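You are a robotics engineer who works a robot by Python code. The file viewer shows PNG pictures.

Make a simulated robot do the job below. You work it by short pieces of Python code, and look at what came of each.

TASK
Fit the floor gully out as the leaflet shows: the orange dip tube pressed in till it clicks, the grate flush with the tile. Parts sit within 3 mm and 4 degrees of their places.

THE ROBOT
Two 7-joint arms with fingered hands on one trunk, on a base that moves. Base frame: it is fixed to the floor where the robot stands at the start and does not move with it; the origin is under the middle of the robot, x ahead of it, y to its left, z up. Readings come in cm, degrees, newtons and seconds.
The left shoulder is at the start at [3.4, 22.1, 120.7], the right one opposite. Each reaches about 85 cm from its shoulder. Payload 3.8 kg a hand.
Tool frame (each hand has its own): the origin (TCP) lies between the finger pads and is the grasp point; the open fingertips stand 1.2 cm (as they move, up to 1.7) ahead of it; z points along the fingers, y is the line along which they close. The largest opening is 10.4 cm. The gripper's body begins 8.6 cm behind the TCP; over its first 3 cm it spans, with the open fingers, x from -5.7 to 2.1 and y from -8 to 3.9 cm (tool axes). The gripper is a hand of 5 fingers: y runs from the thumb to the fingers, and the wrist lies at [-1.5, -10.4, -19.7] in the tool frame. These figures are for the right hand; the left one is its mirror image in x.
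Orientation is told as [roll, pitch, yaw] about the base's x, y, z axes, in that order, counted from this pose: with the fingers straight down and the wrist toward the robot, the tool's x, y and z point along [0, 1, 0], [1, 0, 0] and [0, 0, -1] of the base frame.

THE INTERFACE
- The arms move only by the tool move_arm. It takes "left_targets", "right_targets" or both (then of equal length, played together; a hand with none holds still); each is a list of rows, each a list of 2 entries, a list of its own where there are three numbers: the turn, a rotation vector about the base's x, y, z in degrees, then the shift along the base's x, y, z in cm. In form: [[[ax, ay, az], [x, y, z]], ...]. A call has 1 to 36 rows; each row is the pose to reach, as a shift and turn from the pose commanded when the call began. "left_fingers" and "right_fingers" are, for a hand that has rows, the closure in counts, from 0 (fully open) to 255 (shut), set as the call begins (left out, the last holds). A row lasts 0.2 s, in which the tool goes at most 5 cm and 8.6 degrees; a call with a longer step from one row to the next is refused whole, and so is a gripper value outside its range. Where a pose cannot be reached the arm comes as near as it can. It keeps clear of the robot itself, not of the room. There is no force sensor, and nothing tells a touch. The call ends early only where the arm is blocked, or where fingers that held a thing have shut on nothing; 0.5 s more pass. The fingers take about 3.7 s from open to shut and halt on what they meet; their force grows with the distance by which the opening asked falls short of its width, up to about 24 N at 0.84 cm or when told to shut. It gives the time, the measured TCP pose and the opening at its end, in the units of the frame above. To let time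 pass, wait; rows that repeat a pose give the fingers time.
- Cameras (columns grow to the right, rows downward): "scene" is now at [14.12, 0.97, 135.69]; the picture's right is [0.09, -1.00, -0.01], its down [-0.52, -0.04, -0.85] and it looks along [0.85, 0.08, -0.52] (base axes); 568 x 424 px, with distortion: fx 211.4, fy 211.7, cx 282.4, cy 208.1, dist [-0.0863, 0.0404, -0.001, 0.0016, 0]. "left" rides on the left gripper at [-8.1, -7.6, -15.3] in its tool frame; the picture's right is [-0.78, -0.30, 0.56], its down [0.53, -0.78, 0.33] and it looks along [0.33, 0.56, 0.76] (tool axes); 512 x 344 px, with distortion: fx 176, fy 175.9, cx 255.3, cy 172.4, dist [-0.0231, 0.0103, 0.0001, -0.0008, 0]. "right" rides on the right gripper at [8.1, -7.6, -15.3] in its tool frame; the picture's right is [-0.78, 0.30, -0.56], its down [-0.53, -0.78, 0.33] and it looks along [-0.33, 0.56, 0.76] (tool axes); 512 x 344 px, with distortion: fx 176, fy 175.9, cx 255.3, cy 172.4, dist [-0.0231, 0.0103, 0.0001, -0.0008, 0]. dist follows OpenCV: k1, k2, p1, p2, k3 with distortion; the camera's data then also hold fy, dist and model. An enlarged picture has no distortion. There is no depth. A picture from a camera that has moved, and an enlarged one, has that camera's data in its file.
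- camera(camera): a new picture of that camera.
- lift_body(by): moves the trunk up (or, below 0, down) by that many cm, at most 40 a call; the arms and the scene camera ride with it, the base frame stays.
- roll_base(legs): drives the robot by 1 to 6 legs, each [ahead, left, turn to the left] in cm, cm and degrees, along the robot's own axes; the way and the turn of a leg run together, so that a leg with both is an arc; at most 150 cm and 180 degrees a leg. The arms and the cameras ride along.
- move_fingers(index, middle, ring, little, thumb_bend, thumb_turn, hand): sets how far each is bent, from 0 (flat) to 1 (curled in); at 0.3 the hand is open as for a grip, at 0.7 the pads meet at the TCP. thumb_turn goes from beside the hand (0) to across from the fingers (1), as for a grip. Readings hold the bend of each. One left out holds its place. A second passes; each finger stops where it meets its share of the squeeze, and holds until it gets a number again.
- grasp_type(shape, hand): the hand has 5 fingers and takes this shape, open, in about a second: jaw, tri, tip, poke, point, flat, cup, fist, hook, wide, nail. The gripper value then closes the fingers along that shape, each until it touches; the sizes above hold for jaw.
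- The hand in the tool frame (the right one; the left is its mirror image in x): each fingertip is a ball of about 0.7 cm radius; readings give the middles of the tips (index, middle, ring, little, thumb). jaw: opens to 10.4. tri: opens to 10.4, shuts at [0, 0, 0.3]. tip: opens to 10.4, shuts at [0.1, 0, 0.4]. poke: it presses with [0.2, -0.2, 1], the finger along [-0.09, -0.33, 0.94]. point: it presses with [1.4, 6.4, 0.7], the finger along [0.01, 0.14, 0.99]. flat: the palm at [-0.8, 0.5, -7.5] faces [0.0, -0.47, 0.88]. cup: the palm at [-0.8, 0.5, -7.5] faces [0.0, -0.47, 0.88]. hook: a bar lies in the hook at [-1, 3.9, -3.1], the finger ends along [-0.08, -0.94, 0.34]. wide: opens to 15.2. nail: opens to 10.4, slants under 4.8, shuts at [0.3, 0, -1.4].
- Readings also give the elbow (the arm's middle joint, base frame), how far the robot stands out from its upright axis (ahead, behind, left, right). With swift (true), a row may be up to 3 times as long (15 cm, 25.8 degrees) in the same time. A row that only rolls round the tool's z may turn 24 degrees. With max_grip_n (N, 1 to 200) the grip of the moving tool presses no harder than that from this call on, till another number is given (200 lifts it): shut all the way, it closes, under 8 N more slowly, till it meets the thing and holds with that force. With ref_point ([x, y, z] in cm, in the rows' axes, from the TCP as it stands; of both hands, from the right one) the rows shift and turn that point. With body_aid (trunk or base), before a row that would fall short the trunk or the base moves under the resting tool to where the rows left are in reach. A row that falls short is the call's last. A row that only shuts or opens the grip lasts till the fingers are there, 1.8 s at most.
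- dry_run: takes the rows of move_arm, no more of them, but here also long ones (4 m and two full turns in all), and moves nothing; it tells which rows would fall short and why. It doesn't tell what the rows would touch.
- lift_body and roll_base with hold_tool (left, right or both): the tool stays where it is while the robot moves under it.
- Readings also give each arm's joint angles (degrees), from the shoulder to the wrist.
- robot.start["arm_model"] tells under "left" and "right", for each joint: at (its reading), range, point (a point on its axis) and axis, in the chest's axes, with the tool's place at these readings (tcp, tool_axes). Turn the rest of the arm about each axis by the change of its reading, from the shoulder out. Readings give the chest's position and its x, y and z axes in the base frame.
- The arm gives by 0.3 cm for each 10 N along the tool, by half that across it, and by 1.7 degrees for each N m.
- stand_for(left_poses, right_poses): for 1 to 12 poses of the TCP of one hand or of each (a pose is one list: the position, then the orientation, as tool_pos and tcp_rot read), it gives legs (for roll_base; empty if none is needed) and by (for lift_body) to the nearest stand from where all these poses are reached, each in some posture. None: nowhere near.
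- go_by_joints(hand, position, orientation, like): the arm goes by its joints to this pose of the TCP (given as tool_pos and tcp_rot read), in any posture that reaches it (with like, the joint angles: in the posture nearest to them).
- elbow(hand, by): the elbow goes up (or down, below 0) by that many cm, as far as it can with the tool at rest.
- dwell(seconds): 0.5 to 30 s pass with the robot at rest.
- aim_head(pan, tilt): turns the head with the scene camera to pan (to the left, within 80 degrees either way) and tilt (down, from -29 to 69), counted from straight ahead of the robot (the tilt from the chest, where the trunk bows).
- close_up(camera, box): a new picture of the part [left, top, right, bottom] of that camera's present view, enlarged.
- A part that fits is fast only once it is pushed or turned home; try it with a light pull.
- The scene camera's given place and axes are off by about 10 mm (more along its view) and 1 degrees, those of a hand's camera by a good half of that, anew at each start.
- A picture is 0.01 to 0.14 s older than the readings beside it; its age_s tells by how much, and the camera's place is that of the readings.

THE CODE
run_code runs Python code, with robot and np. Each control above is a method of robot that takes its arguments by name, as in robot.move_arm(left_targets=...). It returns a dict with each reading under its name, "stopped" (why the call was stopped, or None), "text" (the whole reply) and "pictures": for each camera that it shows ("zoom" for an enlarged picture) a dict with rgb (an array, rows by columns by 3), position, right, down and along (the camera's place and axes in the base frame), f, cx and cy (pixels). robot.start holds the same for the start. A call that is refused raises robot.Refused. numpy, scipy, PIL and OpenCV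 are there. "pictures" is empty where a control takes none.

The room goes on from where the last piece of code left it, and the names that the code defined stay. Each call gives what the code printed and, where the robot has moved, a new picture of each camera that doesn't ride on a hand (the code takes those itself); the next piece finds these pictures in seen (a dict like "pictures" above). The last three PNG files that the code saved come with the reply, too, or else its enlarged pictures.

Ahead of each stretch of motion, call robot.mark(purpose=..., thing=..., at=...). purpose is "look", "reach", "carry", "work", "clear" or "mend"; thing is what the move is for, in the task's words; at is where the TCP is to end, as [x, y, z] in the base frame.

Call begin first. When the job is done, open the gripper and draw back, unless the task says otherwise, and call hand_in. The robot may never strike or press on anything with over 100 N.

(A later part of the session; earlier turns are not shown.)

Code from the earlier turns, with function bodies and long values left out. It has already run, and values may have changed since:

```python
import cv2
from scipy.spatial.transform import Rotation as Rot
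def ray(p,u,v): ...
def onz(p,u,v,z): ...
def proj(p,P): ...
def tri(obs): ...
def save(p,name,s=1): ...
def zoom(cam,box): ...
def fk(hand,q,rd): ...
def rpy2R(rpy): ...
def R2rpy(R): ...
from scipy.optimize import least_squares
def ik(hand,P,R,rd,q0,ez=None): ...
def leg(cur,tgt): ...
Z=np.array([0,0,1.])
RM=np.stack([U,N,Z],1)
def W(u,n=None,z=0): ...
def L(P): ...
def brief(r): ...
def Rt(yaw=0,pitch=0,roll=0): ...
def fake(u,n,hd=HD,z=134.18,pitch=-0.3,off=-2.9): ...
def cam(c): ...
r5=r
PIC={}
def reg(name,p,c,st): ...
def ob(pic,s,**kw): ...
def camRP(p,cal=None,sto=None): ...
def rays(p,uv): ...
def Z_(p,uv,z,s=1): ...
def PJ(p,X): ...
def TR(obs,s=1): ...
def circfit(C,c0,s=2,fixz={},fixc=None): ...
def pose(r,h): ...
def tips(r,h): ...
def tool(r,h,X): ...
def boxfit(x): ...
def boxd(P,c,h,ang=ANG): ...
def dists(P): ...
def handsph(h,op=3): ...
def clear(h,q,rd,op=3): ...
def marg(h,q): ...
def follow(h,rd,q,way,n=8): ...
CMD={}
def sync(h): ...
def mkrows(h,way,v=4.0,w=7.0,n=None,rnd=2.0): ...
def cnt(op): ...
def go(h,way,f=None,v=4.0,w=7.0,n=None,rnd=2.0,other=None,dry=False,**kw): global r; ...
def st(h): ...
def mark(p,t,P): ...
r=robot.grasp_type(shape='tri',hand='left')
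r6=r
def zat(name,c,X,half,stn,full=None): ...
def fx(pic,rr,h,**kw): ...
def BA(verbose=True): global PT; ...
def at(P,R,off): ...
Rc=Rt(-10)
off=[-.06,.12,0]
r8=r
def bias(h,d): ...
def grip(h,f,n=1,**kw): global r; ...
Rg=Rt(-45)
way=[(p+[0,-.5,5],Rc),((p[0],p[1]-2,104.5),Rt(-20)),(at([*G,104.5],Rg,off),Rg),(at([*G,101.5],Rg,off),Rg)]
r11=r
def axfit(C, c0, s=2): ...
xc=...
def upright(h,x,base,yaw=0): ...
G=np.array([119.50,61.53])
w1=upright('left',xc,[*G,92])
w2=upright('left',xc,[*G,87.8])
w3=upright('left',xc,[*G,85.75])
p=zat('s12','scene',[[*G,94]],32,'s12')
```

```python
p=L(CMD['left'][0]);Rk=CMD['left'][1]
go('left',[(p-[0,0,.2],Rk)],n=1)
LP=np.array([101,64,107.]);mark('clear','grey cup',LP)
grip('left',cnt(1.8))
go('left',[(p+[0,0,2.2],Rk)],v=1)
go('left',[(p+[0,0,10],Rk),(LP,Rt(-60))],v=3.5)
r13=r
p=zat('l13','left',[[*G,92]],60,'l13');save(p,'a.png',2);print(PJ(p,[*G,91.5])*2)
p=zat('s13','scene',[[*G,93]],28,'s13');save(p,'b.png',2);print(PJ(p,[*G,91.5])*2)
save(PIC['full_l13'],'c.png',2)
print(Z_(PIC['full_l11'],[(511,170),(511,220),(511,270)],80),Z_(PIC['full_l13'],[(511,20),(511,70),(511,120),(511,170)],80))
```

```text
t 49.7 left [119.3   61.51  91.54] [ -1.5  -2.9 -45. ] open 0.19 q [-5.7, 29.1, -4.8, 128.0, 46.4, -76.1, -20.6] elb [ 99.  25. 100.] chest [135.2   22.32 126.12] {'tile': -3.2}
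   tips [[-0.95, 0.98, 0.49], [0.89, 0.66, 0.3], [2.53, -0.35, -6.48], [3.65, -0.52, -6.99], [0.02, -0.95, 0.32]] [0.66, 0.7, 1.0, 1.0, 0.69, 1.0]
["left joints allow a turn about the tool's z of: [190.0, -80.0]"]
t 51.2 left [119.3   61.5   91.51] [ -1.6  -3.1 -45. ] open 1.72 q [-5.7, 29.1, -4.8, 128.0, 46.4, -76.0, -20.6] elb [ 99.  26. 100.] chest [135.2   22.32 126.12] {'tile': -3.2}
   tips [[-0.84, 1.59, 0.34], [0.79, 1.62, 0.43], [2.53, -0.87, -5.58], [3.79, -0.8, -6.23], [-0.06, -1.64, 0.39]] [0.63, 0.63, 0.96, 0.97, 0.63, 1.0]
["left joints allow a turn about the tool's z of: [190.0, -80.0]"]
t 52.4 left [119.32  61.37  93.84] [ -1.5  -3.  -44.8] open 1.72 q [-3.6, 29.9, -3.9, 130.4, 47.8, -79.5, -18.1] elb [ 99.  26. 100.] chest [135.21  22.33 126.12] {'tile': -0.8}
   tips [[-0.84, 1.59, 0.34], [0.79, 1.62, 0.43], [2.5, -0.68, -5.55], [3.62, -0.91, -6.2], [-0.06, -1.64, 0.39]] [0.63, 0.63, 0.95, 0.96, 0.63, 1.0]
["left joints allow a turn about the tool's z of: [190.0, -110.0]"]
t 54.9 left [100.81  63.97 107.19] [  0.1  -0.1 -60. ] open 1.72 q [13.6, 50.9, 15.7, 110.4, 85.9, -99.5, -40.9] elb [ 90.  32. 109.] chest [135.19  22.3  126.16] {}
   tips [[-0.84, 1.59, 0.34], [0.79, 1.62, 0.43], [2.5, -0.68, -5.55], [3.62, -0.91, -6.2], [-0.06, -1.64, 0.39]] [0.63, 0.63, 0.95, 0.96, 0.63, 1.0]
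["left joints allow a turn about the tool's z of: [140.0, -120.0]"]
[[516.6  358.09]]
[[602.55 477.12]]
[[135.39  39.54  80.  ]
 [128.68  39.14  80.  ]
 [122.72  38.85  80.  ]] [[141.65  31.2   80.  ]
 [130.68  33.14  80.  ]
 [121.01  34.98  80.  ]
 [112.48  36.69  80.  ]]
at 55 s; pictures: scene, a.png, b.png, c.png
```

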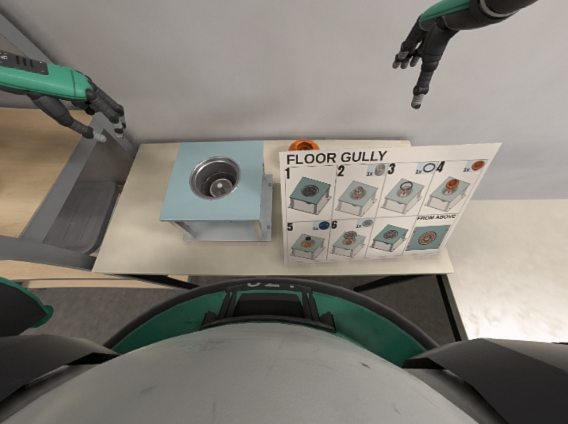

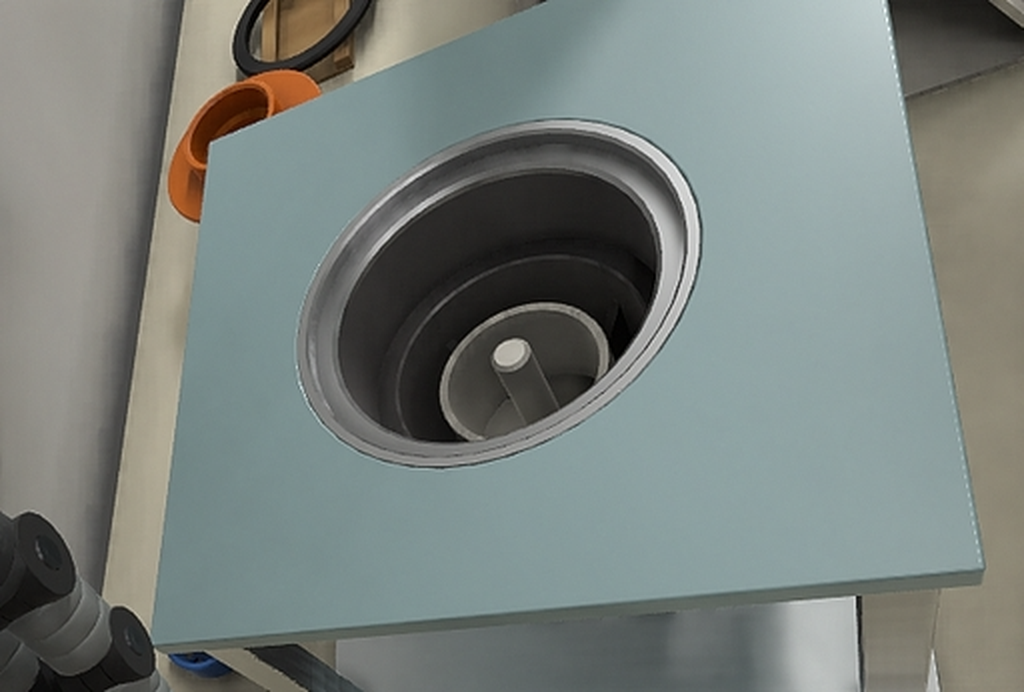

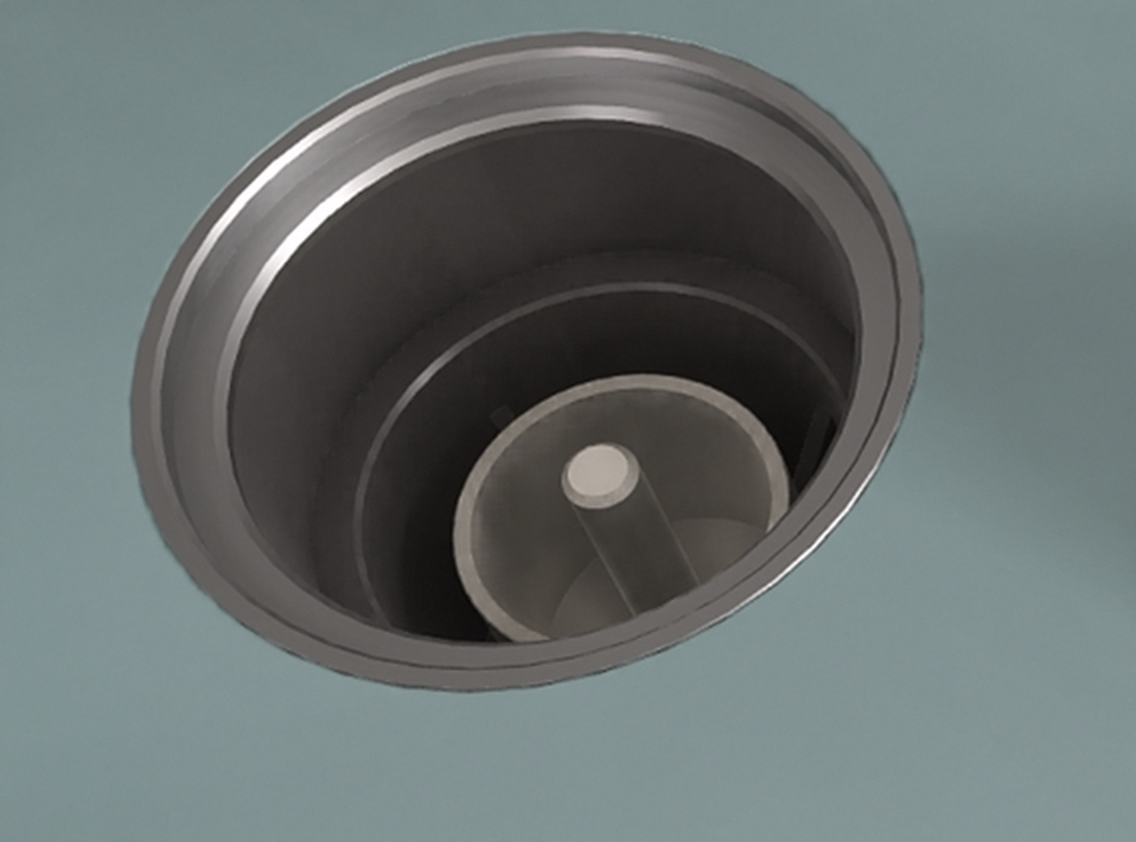

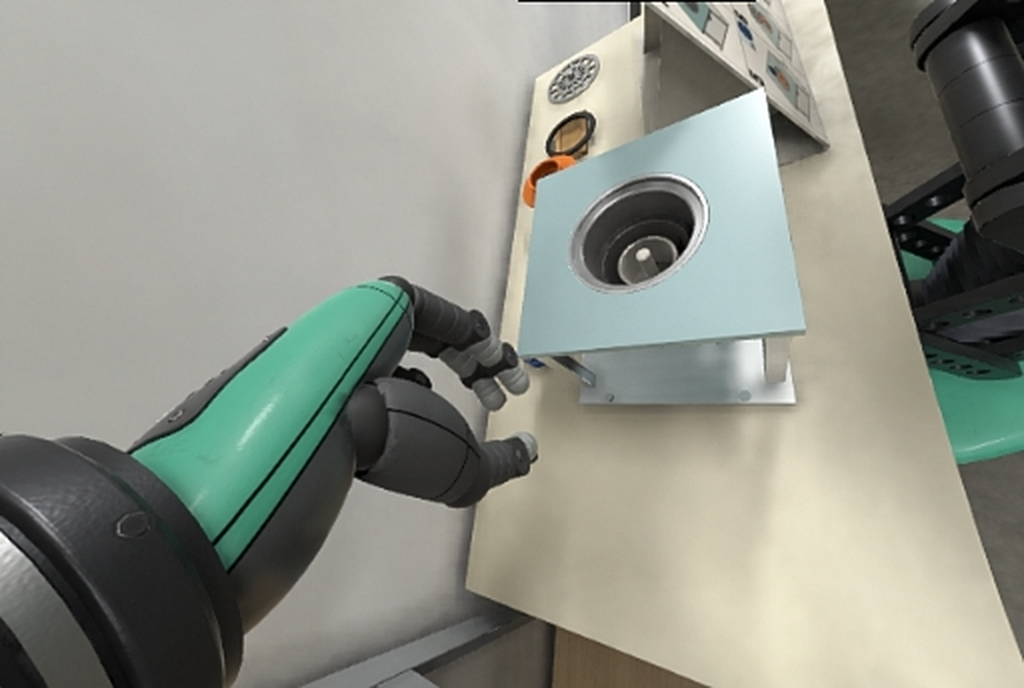

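```python
axfit([(4.7,2.92,[('l13',[(548,302),(439,392),(613,350)]),('s13',[(645,373),(453,540),(790,497)])]),
 (4.72,2.59,[('l13',[(548,310),(447,392),(602,350)]),('s13',[(645,388),(469,538),(773,497)])]),
 (5.97,.67,[('l13',[(491,357),(531,353),(513,337),(509,373)]),('s13',[(561,480),(639,473),(603,443),(597,509)])])],[*G,85.6])
axfit([(0,6.25,[('l13',[(565,117),(296,345),(435,470),(703,230)]),('s13',[(130,415),(595,30),(924,305),(465,693)])])],[*G,95.5])
def onu(p,uv,u,s=2):
    o,d=rays(p,np.array(uv,float)/s);return o+d*((u-o[0])/d[:,:1])
print(onu(PIC['full_l13'],[(915,310),(1020,275),(965,195)],127),onu(PIC['full_l13'],[(885,210),(958,162),(912,40)],143.5))
xr=circfit(dict(out=(81.6,[('lo',[(693,265),(1020,53),(950,402)]),('rg',[(282,46),(79,235),(460,215),(255,404)]),('sp',[(530,372)]),('l6r',[(645,360),(441,560)])]),
 inn=(81.6,[('lo',[(747,250),(970,368),(1000,83)]),('rg',[(282,83),(121,228),(426,215),(262,366)]),('sp',[(532,390)]),('l6r',[(540,616),(704,447),(635,386),(467,550)])]),
 innb=(81.1,[('lo',[(1000,101)]),('rg',[(419,215)]),('sp',[(532,397)]),('l6r',[(635,398)])])),[155,78])
xo=circfit(dict(fl=(85,[('lo',[(415,314),(103,510),(661,462),(345,662)]),('ro',[(310,38),(82,213),(538,212),(312,390)]),('sp',[(208,299),(90,395),(341,402)]),('zl3',[(415,61),(502,120)]),('l6c',[(503,206),(398,310)])]),
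 col=(87,[('lo',[(405,346),(215,465),(549,435),(360,555)]),('ro',[(320,86),(186,190),(456,190),(322,295)]),('sp',[(214,313),(144,370),(292,374),(222,432)]),('zl3',[(355,66),(408,105),(161,212),(212,243)])]),
 colin=(87,[('lo',[(402,362),(235,462),(528,438),(360,541)]),('ro',[(320,101),(207,190),(438,190),(322,280)]),('sp',[(214,322),(154,370),(282,374),(222,422)])])),[142,79])
xq=circfit(dict(out=(80.8,[('rg',[(786,265),(613,465),(945,445),(772,645)]),('sp',[(917,349)]),('l6r',[(530,69),(324,280),(596,125),(385,338)])]),
 knob=(82,[('rg',[(805,423),(785,447),(826,446),(804,470)]),('l6r',[(417,181),(437,163),(447,175),(428,193)])])),[172,78])
RING,ORG,GRATE=xr[:2],xo[:2],xq[:2]
def best(h,P,R,rd,seeds):
    out=[]
    for q0 in seeds:
        q=np.array(q0,float)
        for ez in (116,122,128,134):
            q,e,el=ik(h,W(P),R,rd,q,ez)
            if e<.1:
                c=clear(h,q,rd,5);out.append((min(c.values(),default=6),round(marg(h,q)),q.round().tolist(),round(el[2]),c))
    return out
S1=[95,35,-135,80,-140,10,-100];S2=[95,35,-135,80,40,-20,60]
for nm,P in (('ring',[*RING,81.6]),('org',[*ORG,86.4])):
  for yaw in (-70,-50,30,45,60,80):
    o=best('right',P,Rt(yaw),r,[S1,S2]);print(nm,yaw)
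    for a in o: print('   ',a[1:])
```

```text
base [119.52  61.54  85.69] tilt deg [0.13 0.59] rms 0.079 sd [0.04 0.04 0.02] [0.48 0.42]
base [119.51  61.58  95.55] tilt deg [-0.59 -0.06] rms 0.072 sd [0.02 0.02 0.02] [0.3  0.26]
[[127.    33.71  52.71]
 [127.    27.41  60.4 ]
 [127.    36.45  79.13]] [[143.5   34.63  54.89]
 [143.5   29.42  62.25]
 [143.5   38.02  83.29]]
centre [155.33  77.36] rms 0.037 {'out': 'z 81.57 d 9.65', 'inn': 'z 81.59 d 7.78', 'innb': 'z 81.12 d 7.68'}
centre [141.7  78.1] rms 0.031 {'fl': 'z 85.11 d 9.83', 'col': 'z 86.70 d 5.70', 'colin': 'z 86.70 d 4.90'}
centre [172.09  78.55] rms 0.033 {'out': 'z 80.71 d 11.26', 'knob': 'z 82.00 d 1.34'}
ring -70
    (29, [74.0, 26.0, -105.0, 73.0, -131.0, 86.0, -49.0], 117, {'leaf': -0.5, 'wall': 4.8})
    (20, [87.0, 20.0, -127.0, 73.0, -115.0, 76.0, -43.0], 121, {'leaf': 2.4, 'wall': 4.8})
    (0, [97.0, 10.0, -147.0, 73.0, -97.0, 64.0, -39.0], 126, {'leaf': 4.1, 'wall': 4.8})
    (0, [97.0, 10.0, -147.0, 73.0, -97.0, 64.0, -39.0], 126, {'leaf': 4.1, 'wall': 4.8})
    (29, [74.0, 26.0, -105.0, 73.0, 48.0, -86.0, 131.0], 116, {'leaf': -0.5, 'wall': 4.8})
    (20, [87.0, 20.0, -127.0, 73.0, 65.0, -76.0, 137.0], 121, {'leaf': 2.4, 'wall': 4.8})
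    (0, [97.0, 10.0, -147.0, 73.0, 83.0, -64.0, 141.0], 126, {'leaf': 4.1, 'wall': 4.8})
    (0, [97.0, 10.0, -147.0, 73.0, 83.0, -64.0, 141.0], 126, {'leaf': 4.1, 'wall': 4.8})
ring -50
    (23, [73.0, 33.0, -104.0, 83.0, -141.0, 78.0, -62.0], 117, {'leaf': -2.0, 'leafb': 5.5})
    (22, [86.0, 28.0, -125.0, 83.0, -129.0, 70.0, -53.0], 122, {'leaf': 0.6, 'leafb': 5.5})
    (0, [99.0, 16.0, -147.0, 83.0, -114.0, 57.0, -45.0], 127, {'leaf': 2.5, 'leafb': 5.5})
    (0, [99.0, 16.0, -147.0, 83.0, -114.0, 57.0, -45.0], 127, {'leaf': 2.5, 'leafb': 5.5})
    (37, [72.0, 33.0, -104.0, 83.0, 39.0, -78.0, 118.0], 116, {'leaf': -2.0, 'leafb': 5.5})
    (22, [86.0, 28.0, -125.0, 83.0, 51.0, -70.0, 127.0], 122, {'leaf': 0.6, 'leafb': 5.5})
    (0, [99.0, 16.0, -147.0, 83.0, 66.0, -57.0, 135.0], 127, {'leaf': 2.5, 'leafb': 5.5})
    (0, [99.0, 16.0, -147.0, 83.0, 66.0, -57.0, 135.0], 127, {'leaf': 2.5, 'leafb': 5.5})
ring 30
    (12, [68.0, 51.0, -98.0, 86.0, -118.0, 26.0, -160.0], 117, {'leaf': -3.5, 'leafb': 5.3})
    (24, [84.0, 47.0, -121.0, 86.0, -118.0, 18.0, -148.0], 121, {'leaf': -1.8, 'leafb': 5.3})
    (4, [97.0, 39.0, -143.0, 86.0, -135.0, 8.0, -116.0], 126, {'leaf': 0.1, 'leafb': 5.3})
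    (0, [99.0, 36.0, -147.0, 86.0, -148.0, 6.0, -99.0], 127, {'leaf': 0.3, 'leafb': 5.3})
    (50, [68.0, 51.0, -97.0, 86.0, 62.0, -27.0, 19.0], 117, {'leaf': -3.5, 'leafb': 5.3})
    (26, [84.0, 47.0, -121.0, 86.0, 62.0, -18.0, 32.0], 121, {'leaf': -1.8, 'leafb': 5.3})
    (4, [97.0, 39.0, -143.0, 86.0, 45.0, -8.0, 64.0], 126, {'leaf': 0.1, 'leafb': 5.3})
    (0, [99.0, 36.0, -147.0, 86.0, 32.0, -6.0, 80.0], 127, {'leaf': 0.3, 'leafb': 5.3})
ring 45
    (53, [66.0, 50.0, -94.0, 80.0, 91.0, -28.0, -22.0], 117, {'leaf': -2.7})
    (27, [83.0, 46.0, -120.0, 80.0, 110.0, -17.0, -27.0], 121, {'leaf': -1.1})
    (7, [95.0, 39.0, -140.0, 80.0, 148.0, -10.0, -53.0], 125, {'leaf': 0.6})
    (0, [97.0, 38.0, -144.0, 80.0, 164.0, -9.0, -66.0], 125, {'leaf': 1.0})
ring 60
    (40, [75.0, 46.0, -107.0, 72.0, -56.0, 31.0, 122.0], 119, {'leaf': -1.2, 'wall': 5.8})
    (24, [84.0, 43.0, -123.0, 72.0, -38.0, 26.0, 113.0], 121, {'leaf': 0.4, 'wall': 5.8})
    (0, [96.0, 33.0, -147.0, 72.0, 5.0, 23.0, 85.0], 125, {'leaf': 2.5, 'wall': 5.8})
    (0, [96.0, 33.0, -147.0, 72.0, 5.0, 23.0, 85.0], 125, {'leaf': 2.5, 'wall': 5.8})
ring 80
    (37, [77.0, 39.0, -110.0, 59.0, -40.0, 47.0, 93.0], 118, {'leaf': 0.5, 'wall': 5.9})
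    (19, [85.0, 35.0, -128.0, 59.0, -20.0, 43.0, 84.0], 121, {'leaf': 2.4, 'wall': 5.9})
    (0, [92.0, 28.0, -147.0, 59.0, 4.0, 42.0, 72.0], 124, {'leaf': 4.0, 'wall': 5.9})
    (0, [92.0, 28.0, -147.0, 59.0, 4.0, 42.0, 72.0], 124, {'leaf': 4.0, 'wall': 5.9})
org -70
    (19, [74.0, 6.0, -99.0, 61.0, -129.0, 96.0, -49.0], 117, {'leaf': 2.5, 'tile': 3.8, 'wall': 3.9})
    (25, [86.0, 2.0, -119.0, 61.0, -109.0, 87.0, -44.0], 121, {'leaf': 5.4, 'tile': 3.8, 'wall': 3.9})
    (1, [99.0, -10.0, -146.0, 61.0, -80.0, 72.0, -42.0], 127, {'tile': 3.8, 'wall': 3.9})
    (0, [99.0, -10.0, -147.0, 61.0, -79.0, 71.0, -43.0], 127, {'tile': 3.8, 'wall': 3.9})
    (18, [74.0, 6.0, -98.0, 61.0, 50.0, -97.0, 131.0], 116, {'leaf': 2.5, 'tile': 3.8, 'wall': 3.9})
    (25, [86.0, 2.0, -119.0, 61.0, 71.0, -87.0, 136.0], 121, {'leaf': 5.4, 'tile': 3.8, 'wall': 3.9})
    (1, [99.0, -10.0, -146.0, 61.0, 100.0, -72.0, 138.0], 127, {'tile': 3.8, 'wall': 3.9})
    (0, [99.0, -10.0, -147.0, 61.0, 101.0, -71.0, 137.0], 127, {'tile': 3.8, 'wall': 3.9})
org -50
    (25, [74.0, 14.0, -99.0, 74.0, -137.0, 90.0, -61.0], 117, {'leaf': 1.7, 'tile': 4.8})
    (30, [86.0, 10.0, -117.0, 74.0, -122.0, 81.0, -54.0], 122, {'leaf': 4.1, 'tile': 4.8})
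    (9, [99.0, 0.0, -138.0, 74.0, -102.0, 68.0, -48.0], 127, {'leaf': 5.4, 'tile': 4.8})
    (0, [104.0, -6.0, -147.0, 74.0, -92.0, 61.0, -47.0], 129, {'leaf': 5.4, 'tile': 4.8})
    (25, [74.0, 14.0, -99.0, 74.0, 42.0, -90.0, 119.0], 116, {'leaf': 1.6, 'tile': 4.8})
    (30, [86.0, 10.0, -117.0, 74.0, 58.0, -81.0, 126.0], 122, {'leaf': 4.1, 'tile': 4.8})
    (9, [99.0, 0.0, -138.0, 74.0, 78.0, -68.0, 132.0], 127, {'leaf': 5.4, 'tile': 4.8})
    (0, [104.0, -6.0, -147.0, 74.0, 88.0, -61.0, 133.0], 129, {'leaf': 5.4, 'tile': 4.8})
org 30
    (31, [72.0, 37.0, -95.0, 89.0, -130.0, 41.0, -141.0], 117, {'leaf': 0.4, 'wall': 5.7})
    (33, [85.0, 34.0, -114.0, 89.0, -127.0, 33.0, -130.0], 122, {'leaf': 2.3, 'wall': 5.7})
    (12, [100.0, 25.0, -135.0, 89.0, -128.0, 22.0, -112.0], 127, {'leaf': 4.0, 'wall': 5.7})
    (0, [107.0, 17.0, -147.0, 89.0, -136.0, 15.0, -92.0], 131, {'leaf': 4.1, 'wall': 5.7})
    (52, [71.0, 37.0, -95.0, 89.0, 50.0, -41.0, 39.0], 117, {'leaf': 0.3, 'wall': 5.7})
    (33, [85.0, 34.0, -114.0, 89.0, 53.0, -33.0, 50.0], 122, {'leaf': 2.3, 'wall': 5.7})
    (12, [100.0, 25.0, -135.0, 89.0, 52.0, -22.0, 68.0], 127, {'leaf': 4.0, 'wall': 5.7})
    (0, [107.0, 17.0, -147.0, 89.0, 44.0, -15.0, 88.0], 131, {'leaf': 4.1, 'wall': 5.7})
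org 45
    (1, [72.0, 37.0, -94.0, 84.0, -111.0, 36.0, -171.0], 117, {'leaf': 0.7, 'wall': 5.1})
    (7, [85.0, 34.0, -113.0, 84.0, -104.0, 26.0, -165.0], 122, {'leaf': 3.1, 'wall': 5.1})
    (10, [100.0, 25.0, -137.0, 84.0, -93.0, 12.0, -158.0], 127, {'leaf': 4.9, 'wall': 5.1})
    (0, [105.0, 19.0, -147.0, 84.0, -81.0, 4.0, -161.0], 130, {'leaf': 4.9, 'wall': 5.1})
    (54, [71.0, 37.0, -93.0, 84.0, 68.0, -36.0, 9.0], 117, {'leaf': 0.7, 'wall': 5.1})
    (34, [85.0, 34.0, -113.0, 84.0, 76.0, -26.0, 15.0], 122, {'leaf': 3.1, 'wall': 5.1})
    (10, [100.0, 25.0, -137.0, 84.0, 87.0, -12.0, 22.0], 127, {'leaf': 4.9, 'wall': 5.1})
    (0, [105.0, 19.0, -147.0, 84.0, 99.0, -4.0, 19.0], 130, {'leaf': 4.9, 'wall': 5.1})
org 60
    (56, [70.0, 35.0, -91.0, 78.0, 89.0, -38.0, -24.0], 116, {'leaf': 1.1, 'wall': 4.8})
    (34, [85.0, 33.0, -113.0, 78.0, 107.0, -27.0, -26.0], 121, {'leaf': 3.9, 'wall': 4.8})
    (12, [98.0, 25.0, -135.0, 78.0, 140.0, -17.0, -44.0], 126, {'leaf': 5.1, 'wall': 4.8})
    (0, [102.0, 21.0, -143.0, 78.0, 164.0, -14.0, -62.0], 128, {'leaf': 5.1, 'wall': 4.8})
org 80
    (53, [70.0, 30.0, -88.0, 66.0, 108.0, -49.0, -58.0], 116, {'leaf': 1.6, 'wall': 5.0})
    (31, [85.0, 28.0, -113.0, 66.0, 133.0, -40.0, -67.0], 121, {'leaf': 5.2, 'wall': 5.0})
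    (0, [95.0, 21.0, -135.0, 66.0, 164.0, -34.0, -82.0], 125, {'wall': 5.0})
    (0, [95.0, 21.0, -135.0, 66.0, 164.0, -34.0, -82.0], 125, {'wall': 5.0})
at 55 s; pictures: none, as the robot has not moved
```

```python
for rr,(a,b),pts in ((r5,('sh','lh'),[((851,452),(609,122)),((886,504),(654,142)),((778,711),(766,554))]),
   (r6,('s6h','l6c'),[((715,477),(281,292)),((702,565),(338,343)),((427,552),(379,604))]),
   (r8,('s8','l8'),[((657,251),(345,34)),((657,346),(438,127)),((570,475),(480,452))]),
   (r11,('s11','l11'),[((633,141),(391,144)),((634,270),(466,217)),((397,343),(466,393))])):
    X=[tool(rr,'left',TR([(PIC[a],*p),(PIC[b],*q)],2)[0]) for p,q in pts];T=np.array(rr['left_fingertips'])
    print(T[0],X[0],X[1],'slant',np.degrees(np.arctan2(X[1][1]-T[0,1],T[0,2]-X[1][2])).round(),'| thumb',T[4],X[2],np.degrees(np.arctan2(T[4,1]-X[2][1],T[4,2]-X[2][2])).round())
def topview(p,c,z,half,px=800):
    g=np.linspace(-half,half,px);uu,nn=np.meshgrid(c[0]+g,c[1]-g)
    uv=PJ(p,np.c_[uu.ravel(),nn.ravel(),np.full(px*px,z)]).reshape(px,px,2).astype(np.float32)
    im=cv2.remap(p['rgb'],uv[...,0],uv[...,1],cv2.INTER_CUBIC)
    for k in range(-int(half),int(half)+1):
        for j in range(-int(half),int(half)+1):
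            cv2.circle(im,(int((k+half)/2/half*px),int((j+half)/2/half*px)),3 if k==j==0 else 1,(255,0,0),-1)
    return im
p=zat('r13','right',[[*RING,81.3]],30,'r13');save(topview(p,RING,80.97,6.5),'a.png')
save(zat('l13t','scene',tips(r,'left')[[0,1,4]],16,'s13'),'b.png',2)
print('plate',TR([(PIC['zl3'],517,131),(PIC['lo'],611,345)],2),TR([(PIC['zl3'],546,128),(PIC['lo'],652,360)],2),TR([(PIC['zl3'],668,157),(PIC['lo'],826,450),(PIC['l6r'],710,606)],2))
for yaw in (-80,-86):
  for a in best('right',[*RING,81.6],Rt(yaw),r,[S1]): print(yaw,a[1:])
  for a in best('right',[*GRATE,81.9],Rt(yaw),r,[S1]): print('grate',yaw,a[1:])
follow('right',r,r['right_joint angles'],[((*RING,104),Rt(-85)),((*RING,92),Rt(-85)),((*RING,81.6),Rt(-85))],5);
```

```text
[-0.66  5.8   0.36] [-1.48  4.5  -3.54] [-1.33  5.28 -1.2 ] slant -18.0 | thumb [-0.06 -5.98  0.21] [-1.   -5.36 -1.94] -16.0
[-0.91  2.54  0.43] [-1.82  3.74 -3.44] [-1.72  3.24 -1.03] slant 26.0 | thumb [-0.11 -2.62  0.32] [-0.79 -3.55 -1.64] 25.0
[-0.96  1.71  0.46] [-1.39  4.18 -2.6 ] [-1.28  3.26 -0.23] slant 66.0 | thumb [-0.07 -1.77  0.28] [-0.64 -2.63 -1.31] 29.0
[-1.04  1.02  0.53] [-1.88  2.29 -3.35] [-1.73  1.52 -0.93] slant 19.0 | thumb [ 0.02 -0.95  0.32] [-0.71 -2.03 -1.42] 32.0
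plate (array([149.87,  79.9 ,  80.24]), [0.03, 0.03]) (array([149.92,  78.92,  80.52]), [0.04, 0.04]) (array([150.34,  75.03,  80.34]), [0.03, 0.07, 0.08])
-80 (26, [74.0, 22.0, -106.0, 67.0, -126.0, 89.0, -44.0], 117, {'leaf': 0.4, 'wall': 3.1})
-80 (19, [87.0, 16.0, -128.0, 67.0, -107.0, 78.0, -38.0], 121, {'leaf': 3.4, 'wall': 3.1})
-80 (0, [95.0, 7.0, -147.0, 67.0, -89.0, 68.0, -37.0], 125, {'leaf': 5.0, 'wall': 3.1})
-80 (0, [95.0, 7.0, -147.0, 67.0, -89.0, 68.0, -37.0], 125, {'leaf': 5.0, 'wall': 3.1})
grate -80 (32, [71.0, 41.0, -98.0, 68.0, -132.0, 80.0, -58.0], 117, {'leaf': -0.7, 'wall': 2.2})
grate -80 (23, [85.0, 37.0, -124.0, 68.0, -116.0, 71.0, -52.0], 121, {'leaf': 1.8, 'wall': 2.2})
grate -80 (0, [96.0, 28.0, -147.0, 68.0, -100.0, 60.0, -48.0], 125, {'leaf': 4.0, 'wall': 2.2})
grate -80 (0, [96.0, 28.0, -147.0, 68.0, -100.0, 60.0, -48.0], 125, {'leaf': 4.0, 'wall': 2.2})
-86 (25, [74.0, 20.0, -106.0, 63.0, -122.0, 90.0, -40.0], 116, {'leaf': 0.8, 'wall': 2.2})
-86 (17, [87.0, 14.0, -130.0, 63.0, -101.0, 79.0, -36.0], 121, {'leaf': 3.9, 'wall': 2.2})
-86 (0, [94.0, 6.0, -147.0, 63.0, -85.0, 70.0, -36.0], 124, {'leaf': 5.3, 'wall': 2.2})
-86 (0, [94.0, 6.0, -147.0, 63.0, -85.0, 70.0, -36.0], 124, {'leaf': 5.3, 'wall': 2.2})
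grate -86 (33, [72.0, 39.0, -99.0, 64.0, -129.0, 82.0, -55.0], 117, {'leaf': -0.5, 'wall': 1.2})
grate -86 (21, [85.0, 34.0, -126.0, 64.0, -112.0, 73.0, -49.0], 121, {'leaf': 2.5, 'wall': 1.2})
grate -86 (0, [94.0, 26.0, -147.0, 64.0, -95.0, 63.0, -47.0], 124, {'leaf': 4.4, 'wall': 1.2})
grate -86 (0, [94.0, 26.0, -147.0, 64.0, -95.0, 63.0, -47.0], 124, {'leaf': 4.4, 'wall': 1.2})
   [155.33  77.36 104.  ] err 0.0 [  90.   31.  -91.   84. -118.  115.  -47.] elb [170.  53. 125.] {'wall': 2.3}
   [155.33  77.36  92.  ] err 0.0 [  80.   28.  -96.   78. -124.  104.  -43.] elb [168.  53. 120.] {'wall': 2.3}
   [155.33  77.36  81.6 ] err 0.0 [  71.   21. -100.   64. -128.   93.  -43.] elb [165.  53. 115.] {'leaf': -0.4, 'wall': 2.3}
at 55 s; pictures: a.png, b.png
```

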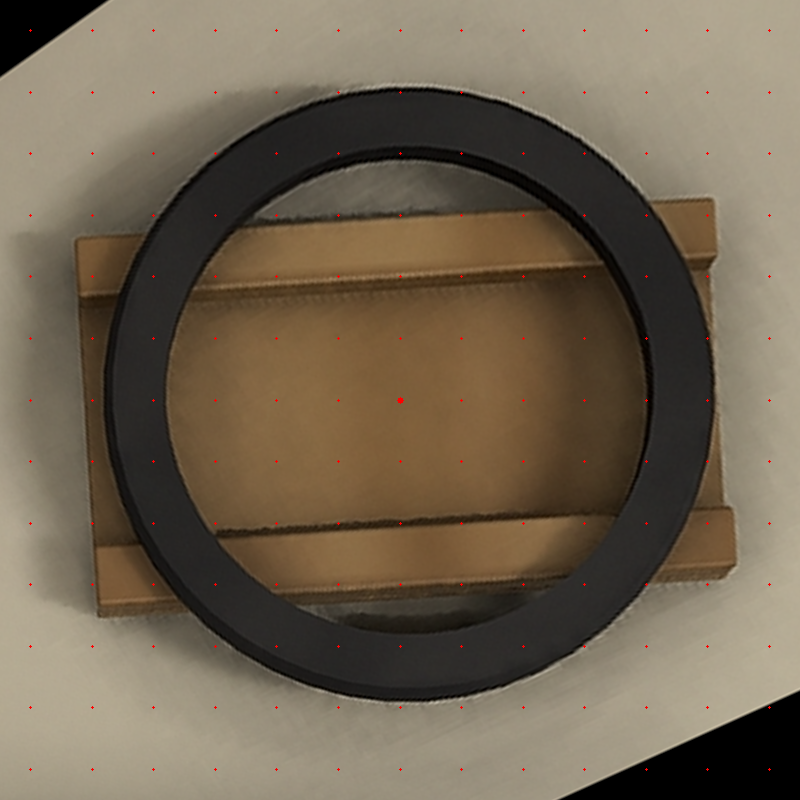

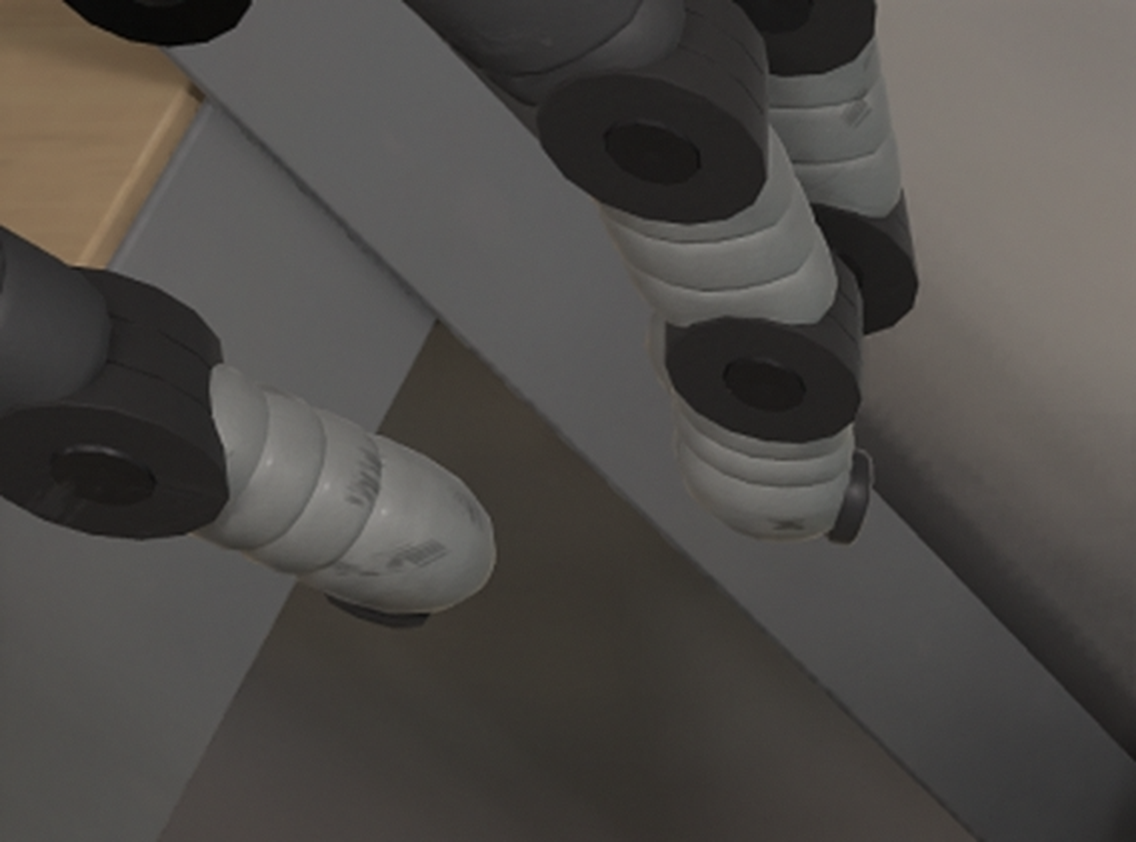

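```python
Rr=Rt(-86.5);mark('reach','black seal ring',[*RING,81.6])
r=robot.grasp_type(shape='tri',hand='right');sync('right')
go('right',[((157,75.5,107),Rt(-45)),((*RING,93),Rr)],f=cnt(3.4))
r14=r
p=zat('r14','right',[[*RING,81.3],[*RING,93],[*ORG,86]],50,'r14');save(p,'a.png',2)
save(PIC['full_r14'],'b.png',2)
for ez in (124,126,128):
    q,e,el=ik('right',W(*RING,93),Rr,r,np.array(r['right_joint angles']),ez);print(q.round(),el[2],r['right_elbow'][2]);follow('right',r,q,[((*RING,81.6),Rr)],4)
```

```text
t 59.1 right [155.38  77.4   92.74] [ -0.2  -0.2 -86.2] open 3.35 q [77.9, 27.9, -91.3, 77.6, -126.2, 107.0, -44.1] elb [168.  53. 119.] chest [135.24  22.36 126.14] {'wall': 2.1}
   tips [[0.83, 2.37, 0.33], [-0.88, 2.28, 0.36], [-2.51, -0.71, -5.53], [-3.69, -0.73, -6.25], [0.03, -2.53, 0.35]] [0.57, 0.57, 0.95, 0.96, 0.57, 1.0]
["right joints allow a turn about the tool's z of: [70.0, -120.0]"]
[  89.   26. -108.   78. -112.   99.  -39.] 123.61639237143126 118.91
   [155.33  77.36  81.6 ] err 0.0 [  78.   19. -112.   63. -117.   88.  -39.] elb [164.  54. 118.] {'wall': 2.1, 'leaf': 1.7}
[  94.   25. -115.   78. -107.   95.  -38.] 125.45516767267837 118.91
   [155.33  77.36  81.6 ] err 0.0 [  81.   17. -118.   63. -111.   85.  -37.] elb [163.  54. 119.] {'wall': 2.1, 'leaf': 2.5}
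[  98.   23. -122.   78. -101.   91.  -37.] 127.28046623519752 118.91
   [155.33  77.36  81.6 ] err 0.0 [  84.   15. -125.   63. -105.   82.  -36.] elb [163.  55. 120.] {'wall': 2.1, 'leaf': 3.4}
at 59 s; pictures: scene, a.png, b.png
```

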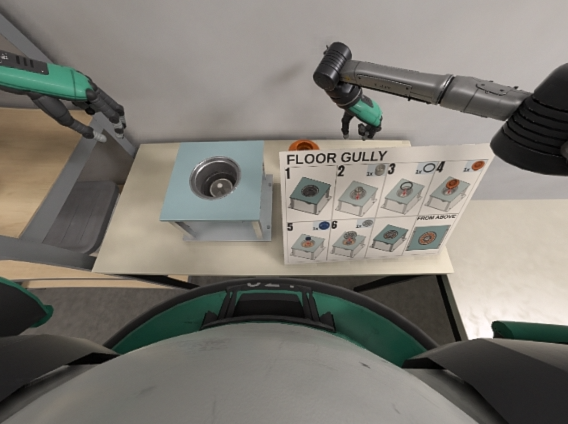

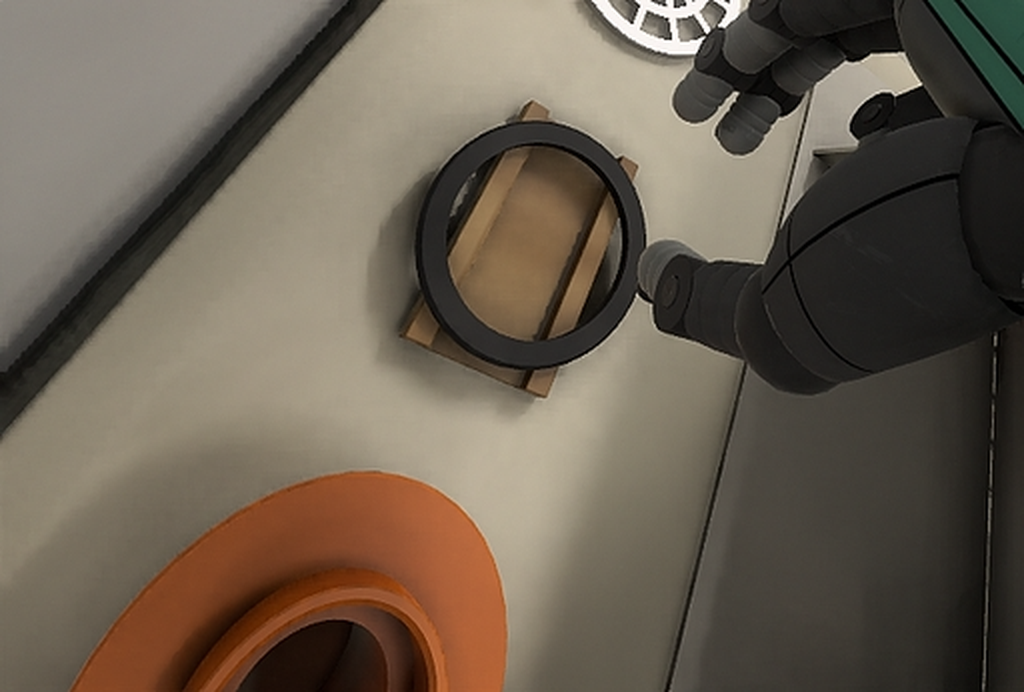

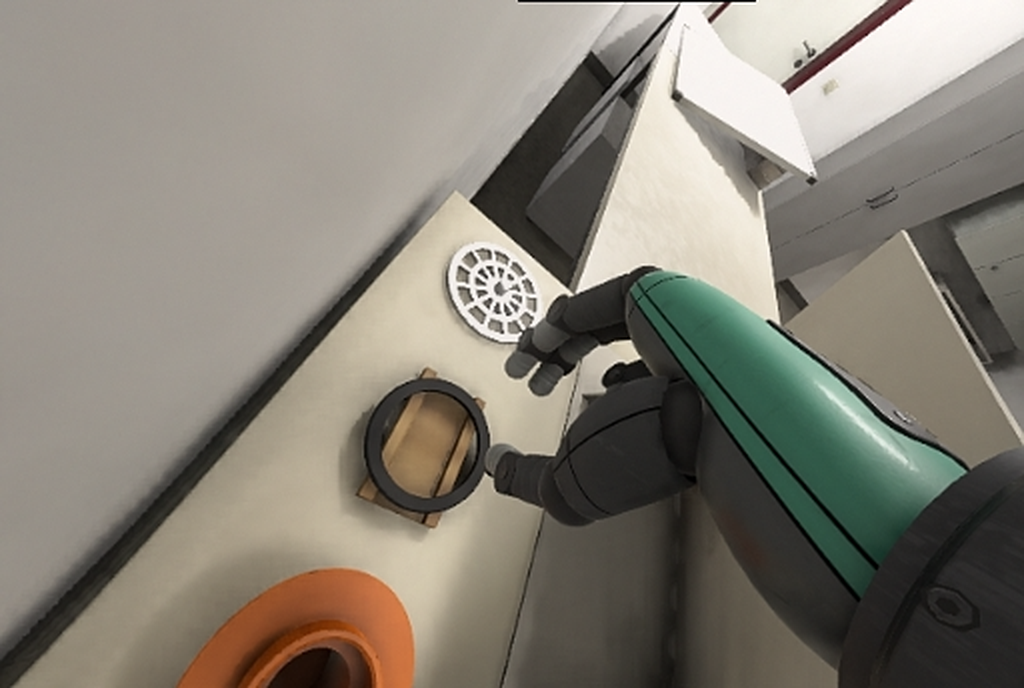

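```python
x=axfit([(0,4.88,[('r14',[(416,245),(538,121),(646,240)])]),(0,3.87,[('r14',[(444,245),(530,341)])])],[*RING,81.55])
print(Z_(PIC['r14'],[(444,245),(530,341),(538,143),(628,240)],81.55,2)[:,:2]-RING)
print(TR([(PIC['r14'],399,335),(PIC['rg'],150,46),(PIC['lo'],622,324)],2),PT['restBL'])
r=robot.elbow(hand='right',by=8);st('right');print(r['stopped'])
bias('right',(L(r['right_tool_pos'])+L(r14['right_tool_pos']))/2-L(CMD['right'][0]))
go('right',[((*RING,83.8),Rr)],v=2.2)
p=zat('r15','right',[[*RING,81.6]],62,'r15');save(p,'a.png',2);r15=r
save(topview(p,RING,81.55,6.5),'b.png')
```

```text
base [155.16  77.35  81.38] tilt deg [-8.02 -2.45] rms 0.003 sd [0.69 0.42 0.13] [67.97 40.35]
[[-2.31  3.32]
 [-3.73 -1.44]
 [ 3.14  2.23]
 [ 1.71 -3.46]]
(array([149.96,  80.11,  80.78]), [0.16, 0.06, 0.11]) [150.01  80.02  80.95]
t 60.2 right [155.29  77.45  92.93] [  0.1  -0.2 -86.2] open 3.35 q [97.2, 22.8, -120.7, 77.5, -102.7, 91.9, -37.3] elb [166.  54. 127.] chest [135.22  22.33 126.19] {'wall': 2.1}
   tips [[0.83, 2.37, 0.33], [-0.88, 2.28, 0.36], [-2.51, -0.71, -5.53], [-3.58, -0.76, -6.22], [0.03, -2.53, 0.35]] [0.57, 0.57, 0.95, 0.96, 0.57, 1.0]
None
t 61.8 right [155.4   77.43  83.85] [ -0.2  -0.2 -86.1] open 3.35 q [86.6, 17.6, -122.9, 66.8, -106.3, 84.7, -36.6] elb [164.  55. 121.] chest [135.25  22.34 126.18] {'leaf': 4.6, 'wall': 2.1}
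   tips [[0.83, 2.37, 0.33], [-0.88, 2.28, 0.36], [-2.51, -0.71, -5.53], [-3.58, -0.76, -6.22], [0.03, -2.53, 0.35]] [0.57, 0.57, 0.95, 0.96, 0.57, 1.0]
["right joints allow a turn about the tool's z of: [50.0, -110.0]"]
at 62 s; pictures: scene, a.png, b.png
```

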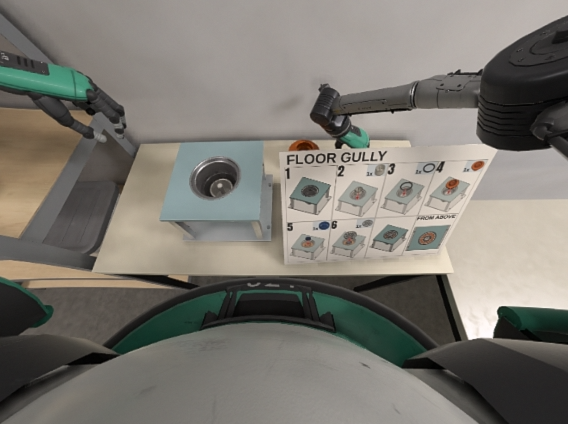

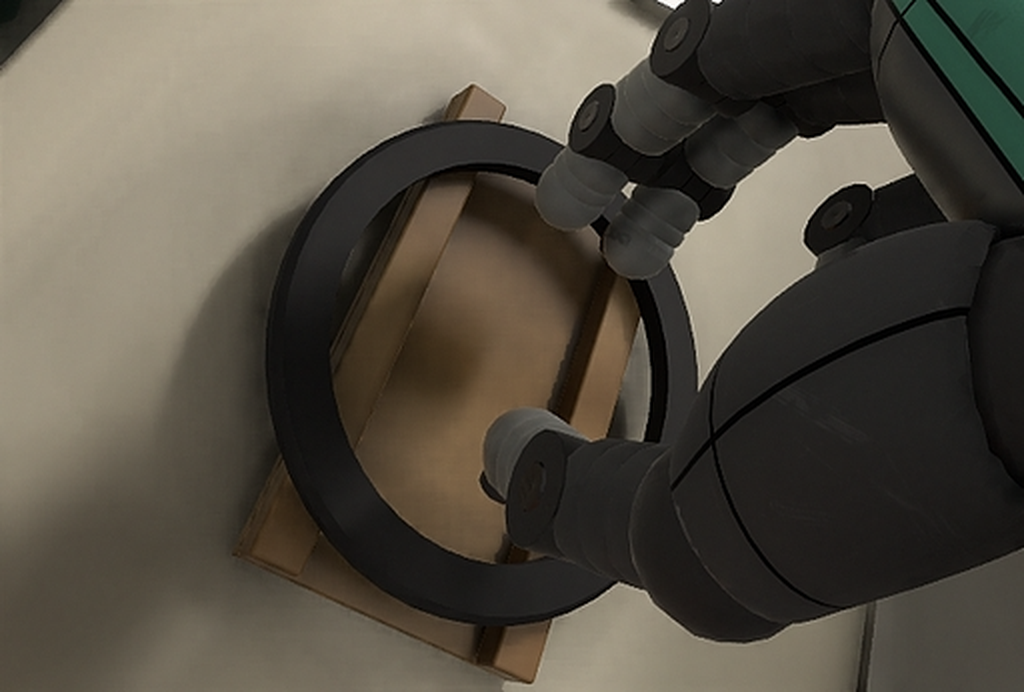

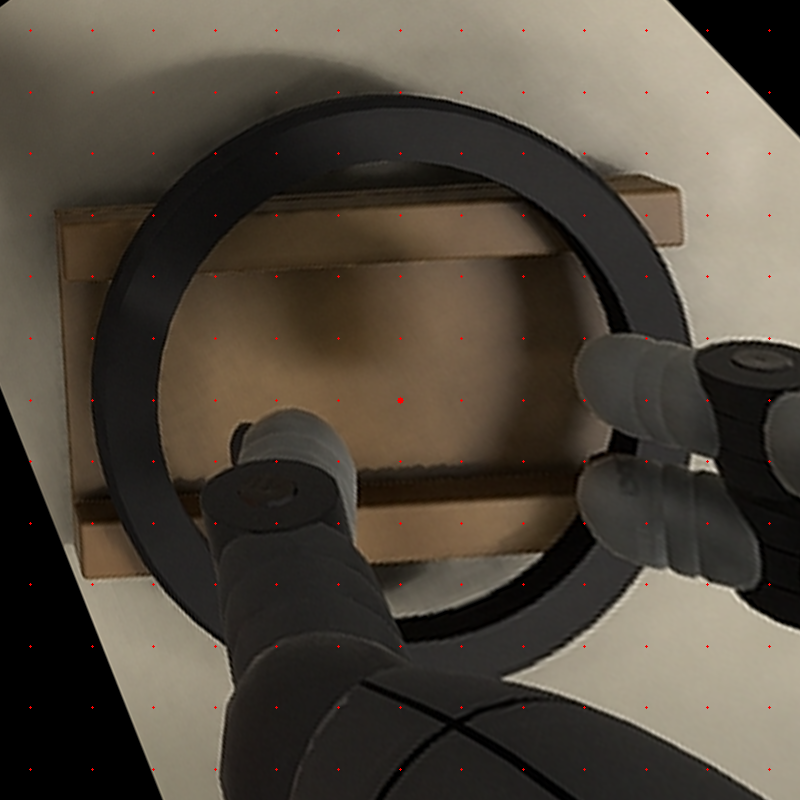

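```python
RING=RING+[-.1,0];bias('right',[.05,.05,.03])
go('right',[((*RING,81.5),Rr)],v=.55)
grip('right',cnt(4.85))
p=zat('r16','right',[[*RING,81.6]],70,'r16');save(p,'a.png',2);r16=r
save(topview(p,RING,81.55,6.5),'b.png')
```

```text
t 63.3 right [155.34  77.42  81.75] [ -0.2  -0.3 -86.1] open 3.38 q [83.6, 15.6, -123.3, 62.7, -106.9, 82.9, -36.9] elb [163.  55. 120.] chest [135.23  22.31 126.19] {'leaf': 3.2, 'wall': 2.1}
   tips [[0.83, 2.37, 0.33], [-0.88, 2.28, 0.36], [-2.51, -0.71, -5.53], [-3.58, -0.76, -6.22], [0.03, -2.53, 0.35]] [0.57, 0.58, 0.95, 0.96, 0.57, 1.0]
["right joints allow a turn about the tool's z of: [40.0, -110.0]"]
t 64.8 right [155.3   77.47  81.73] [ -0.1  -0.6 -86. ] open 4.59 q [83.7, 15.5, -123.4, 62.6, -107.0, 83.1, -36.9] elb [163.  55. 120.] chest [135.22  22.29 126.18] {'leaf': 3.2, 'wall': 2.1}
   tips [[0.94, 3.03, 0.39], [-0.96, 2.94, 0.32], [-2.51, -0.71, -5.53], [-3.58, -0.76, -6.22], [-0.01, -2.84, 0.24]] [0.51, 0.53, 0.95, 0.96, 0.53, 1.0]
["right joints allow a turn about the tool's z of: [40.0, -110.0]"]
at 65 s; pictures: scene, a.png, b.png
```

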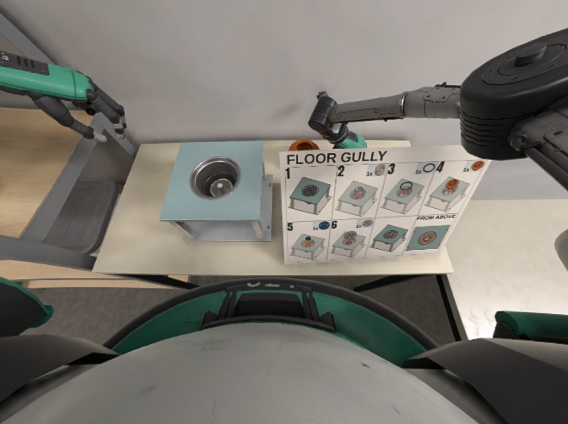

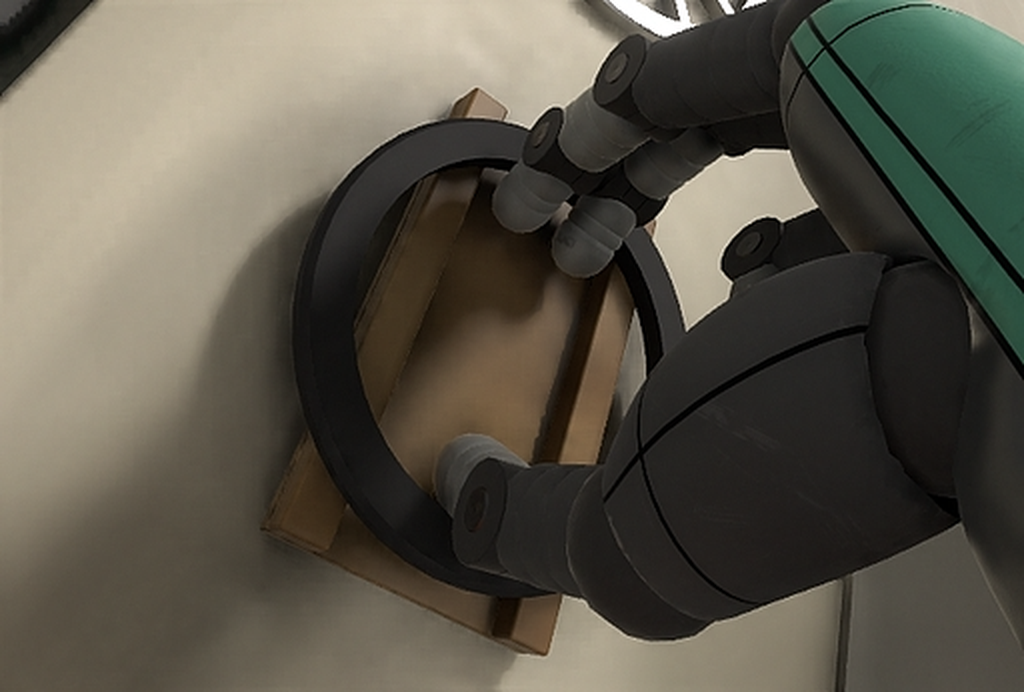

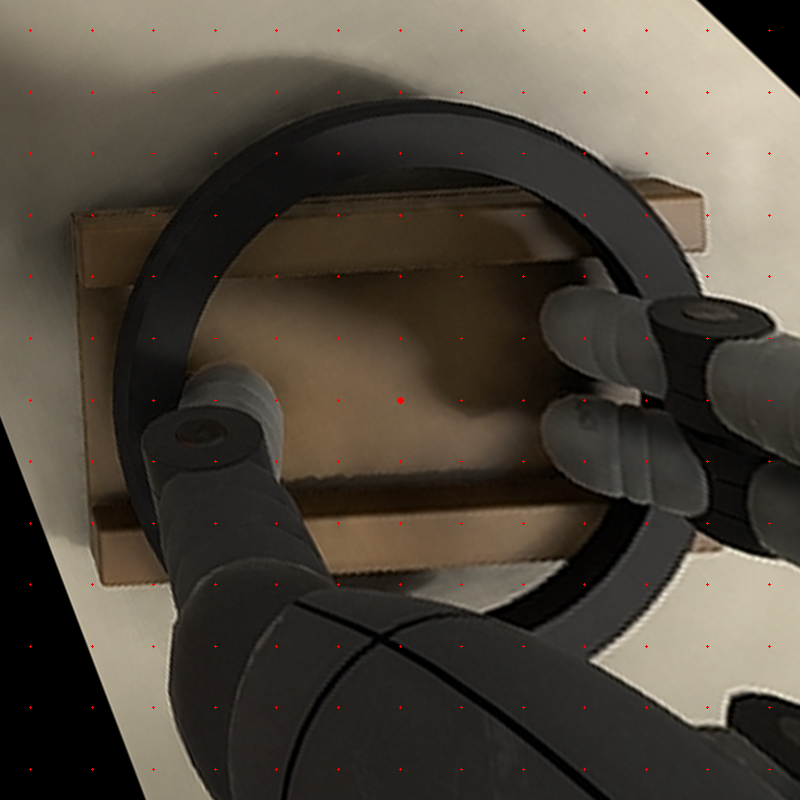

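```python
grip('right',cnt(5.35))
mark('carry','black seal ring',[*G,92])
go('right',[((*RING,84.2),Rr)],v=.8)
p=zat('r17','right',[[*RING,84.2]],70,'r17');save(p,'a.png',2);r17=r
save(zat('l17','left',[[*RING,84]],25,'l17'),'b.png',2)
save(zat('s17','scene',[[*RING,84]],25,'s17'),'c.png',2)
```

```text
t 65.8 right [155.4   77.43  81.9 ] [ -0.1  -0.9 -86.1] open 5.42 q [83.8, 15.4, -123.4, 62.6, -107.0, 83.4, -36.9] elb [163.  54. 120.] chest [135.19  22.24 126.22] {'leaf': 3.3, 'wall': 2.1}
   tips [[0.8, 3.2, 0.47], [-0.92, 3.03, 0.42], [-2.51, -0.71, -5.53], [-3.58, -0.76, -6.22], [0.02, -2.94, 0.34]] [0.51, 0.52, 0.95, 0.96, 0.44, 1.0]
["right joints allow a turn about the tool's z of: [40.0, -110.0]"]
t 67.2 right [155.27  77.39  84.28] [ -0.1  -0.1 -86.1] open 5.29 q [86.9, 17.7, -122.6, 67.4, -106.3, 85.2, -36.4] elb [164.  55. 121.] chest [135.27  22.34 126.21] {'leaf': 4.8, 'wall': 2.2}
   tips [[0.97, 3.38, 0.35], [-0.92, 3.47, 0.38], [-2.51, -0.71, -5.53], [-3.58, -0.76, -6.22], [0.0, -3.55, 0.3]] [0.49, 0.5, 0.95, 0.96, 0.5, 1.0]
["right joints allow a turn about the tool's z of: [50.0, -110.0]"]
at 67 s; pictures: scene, a.png, b.png, c.png
```

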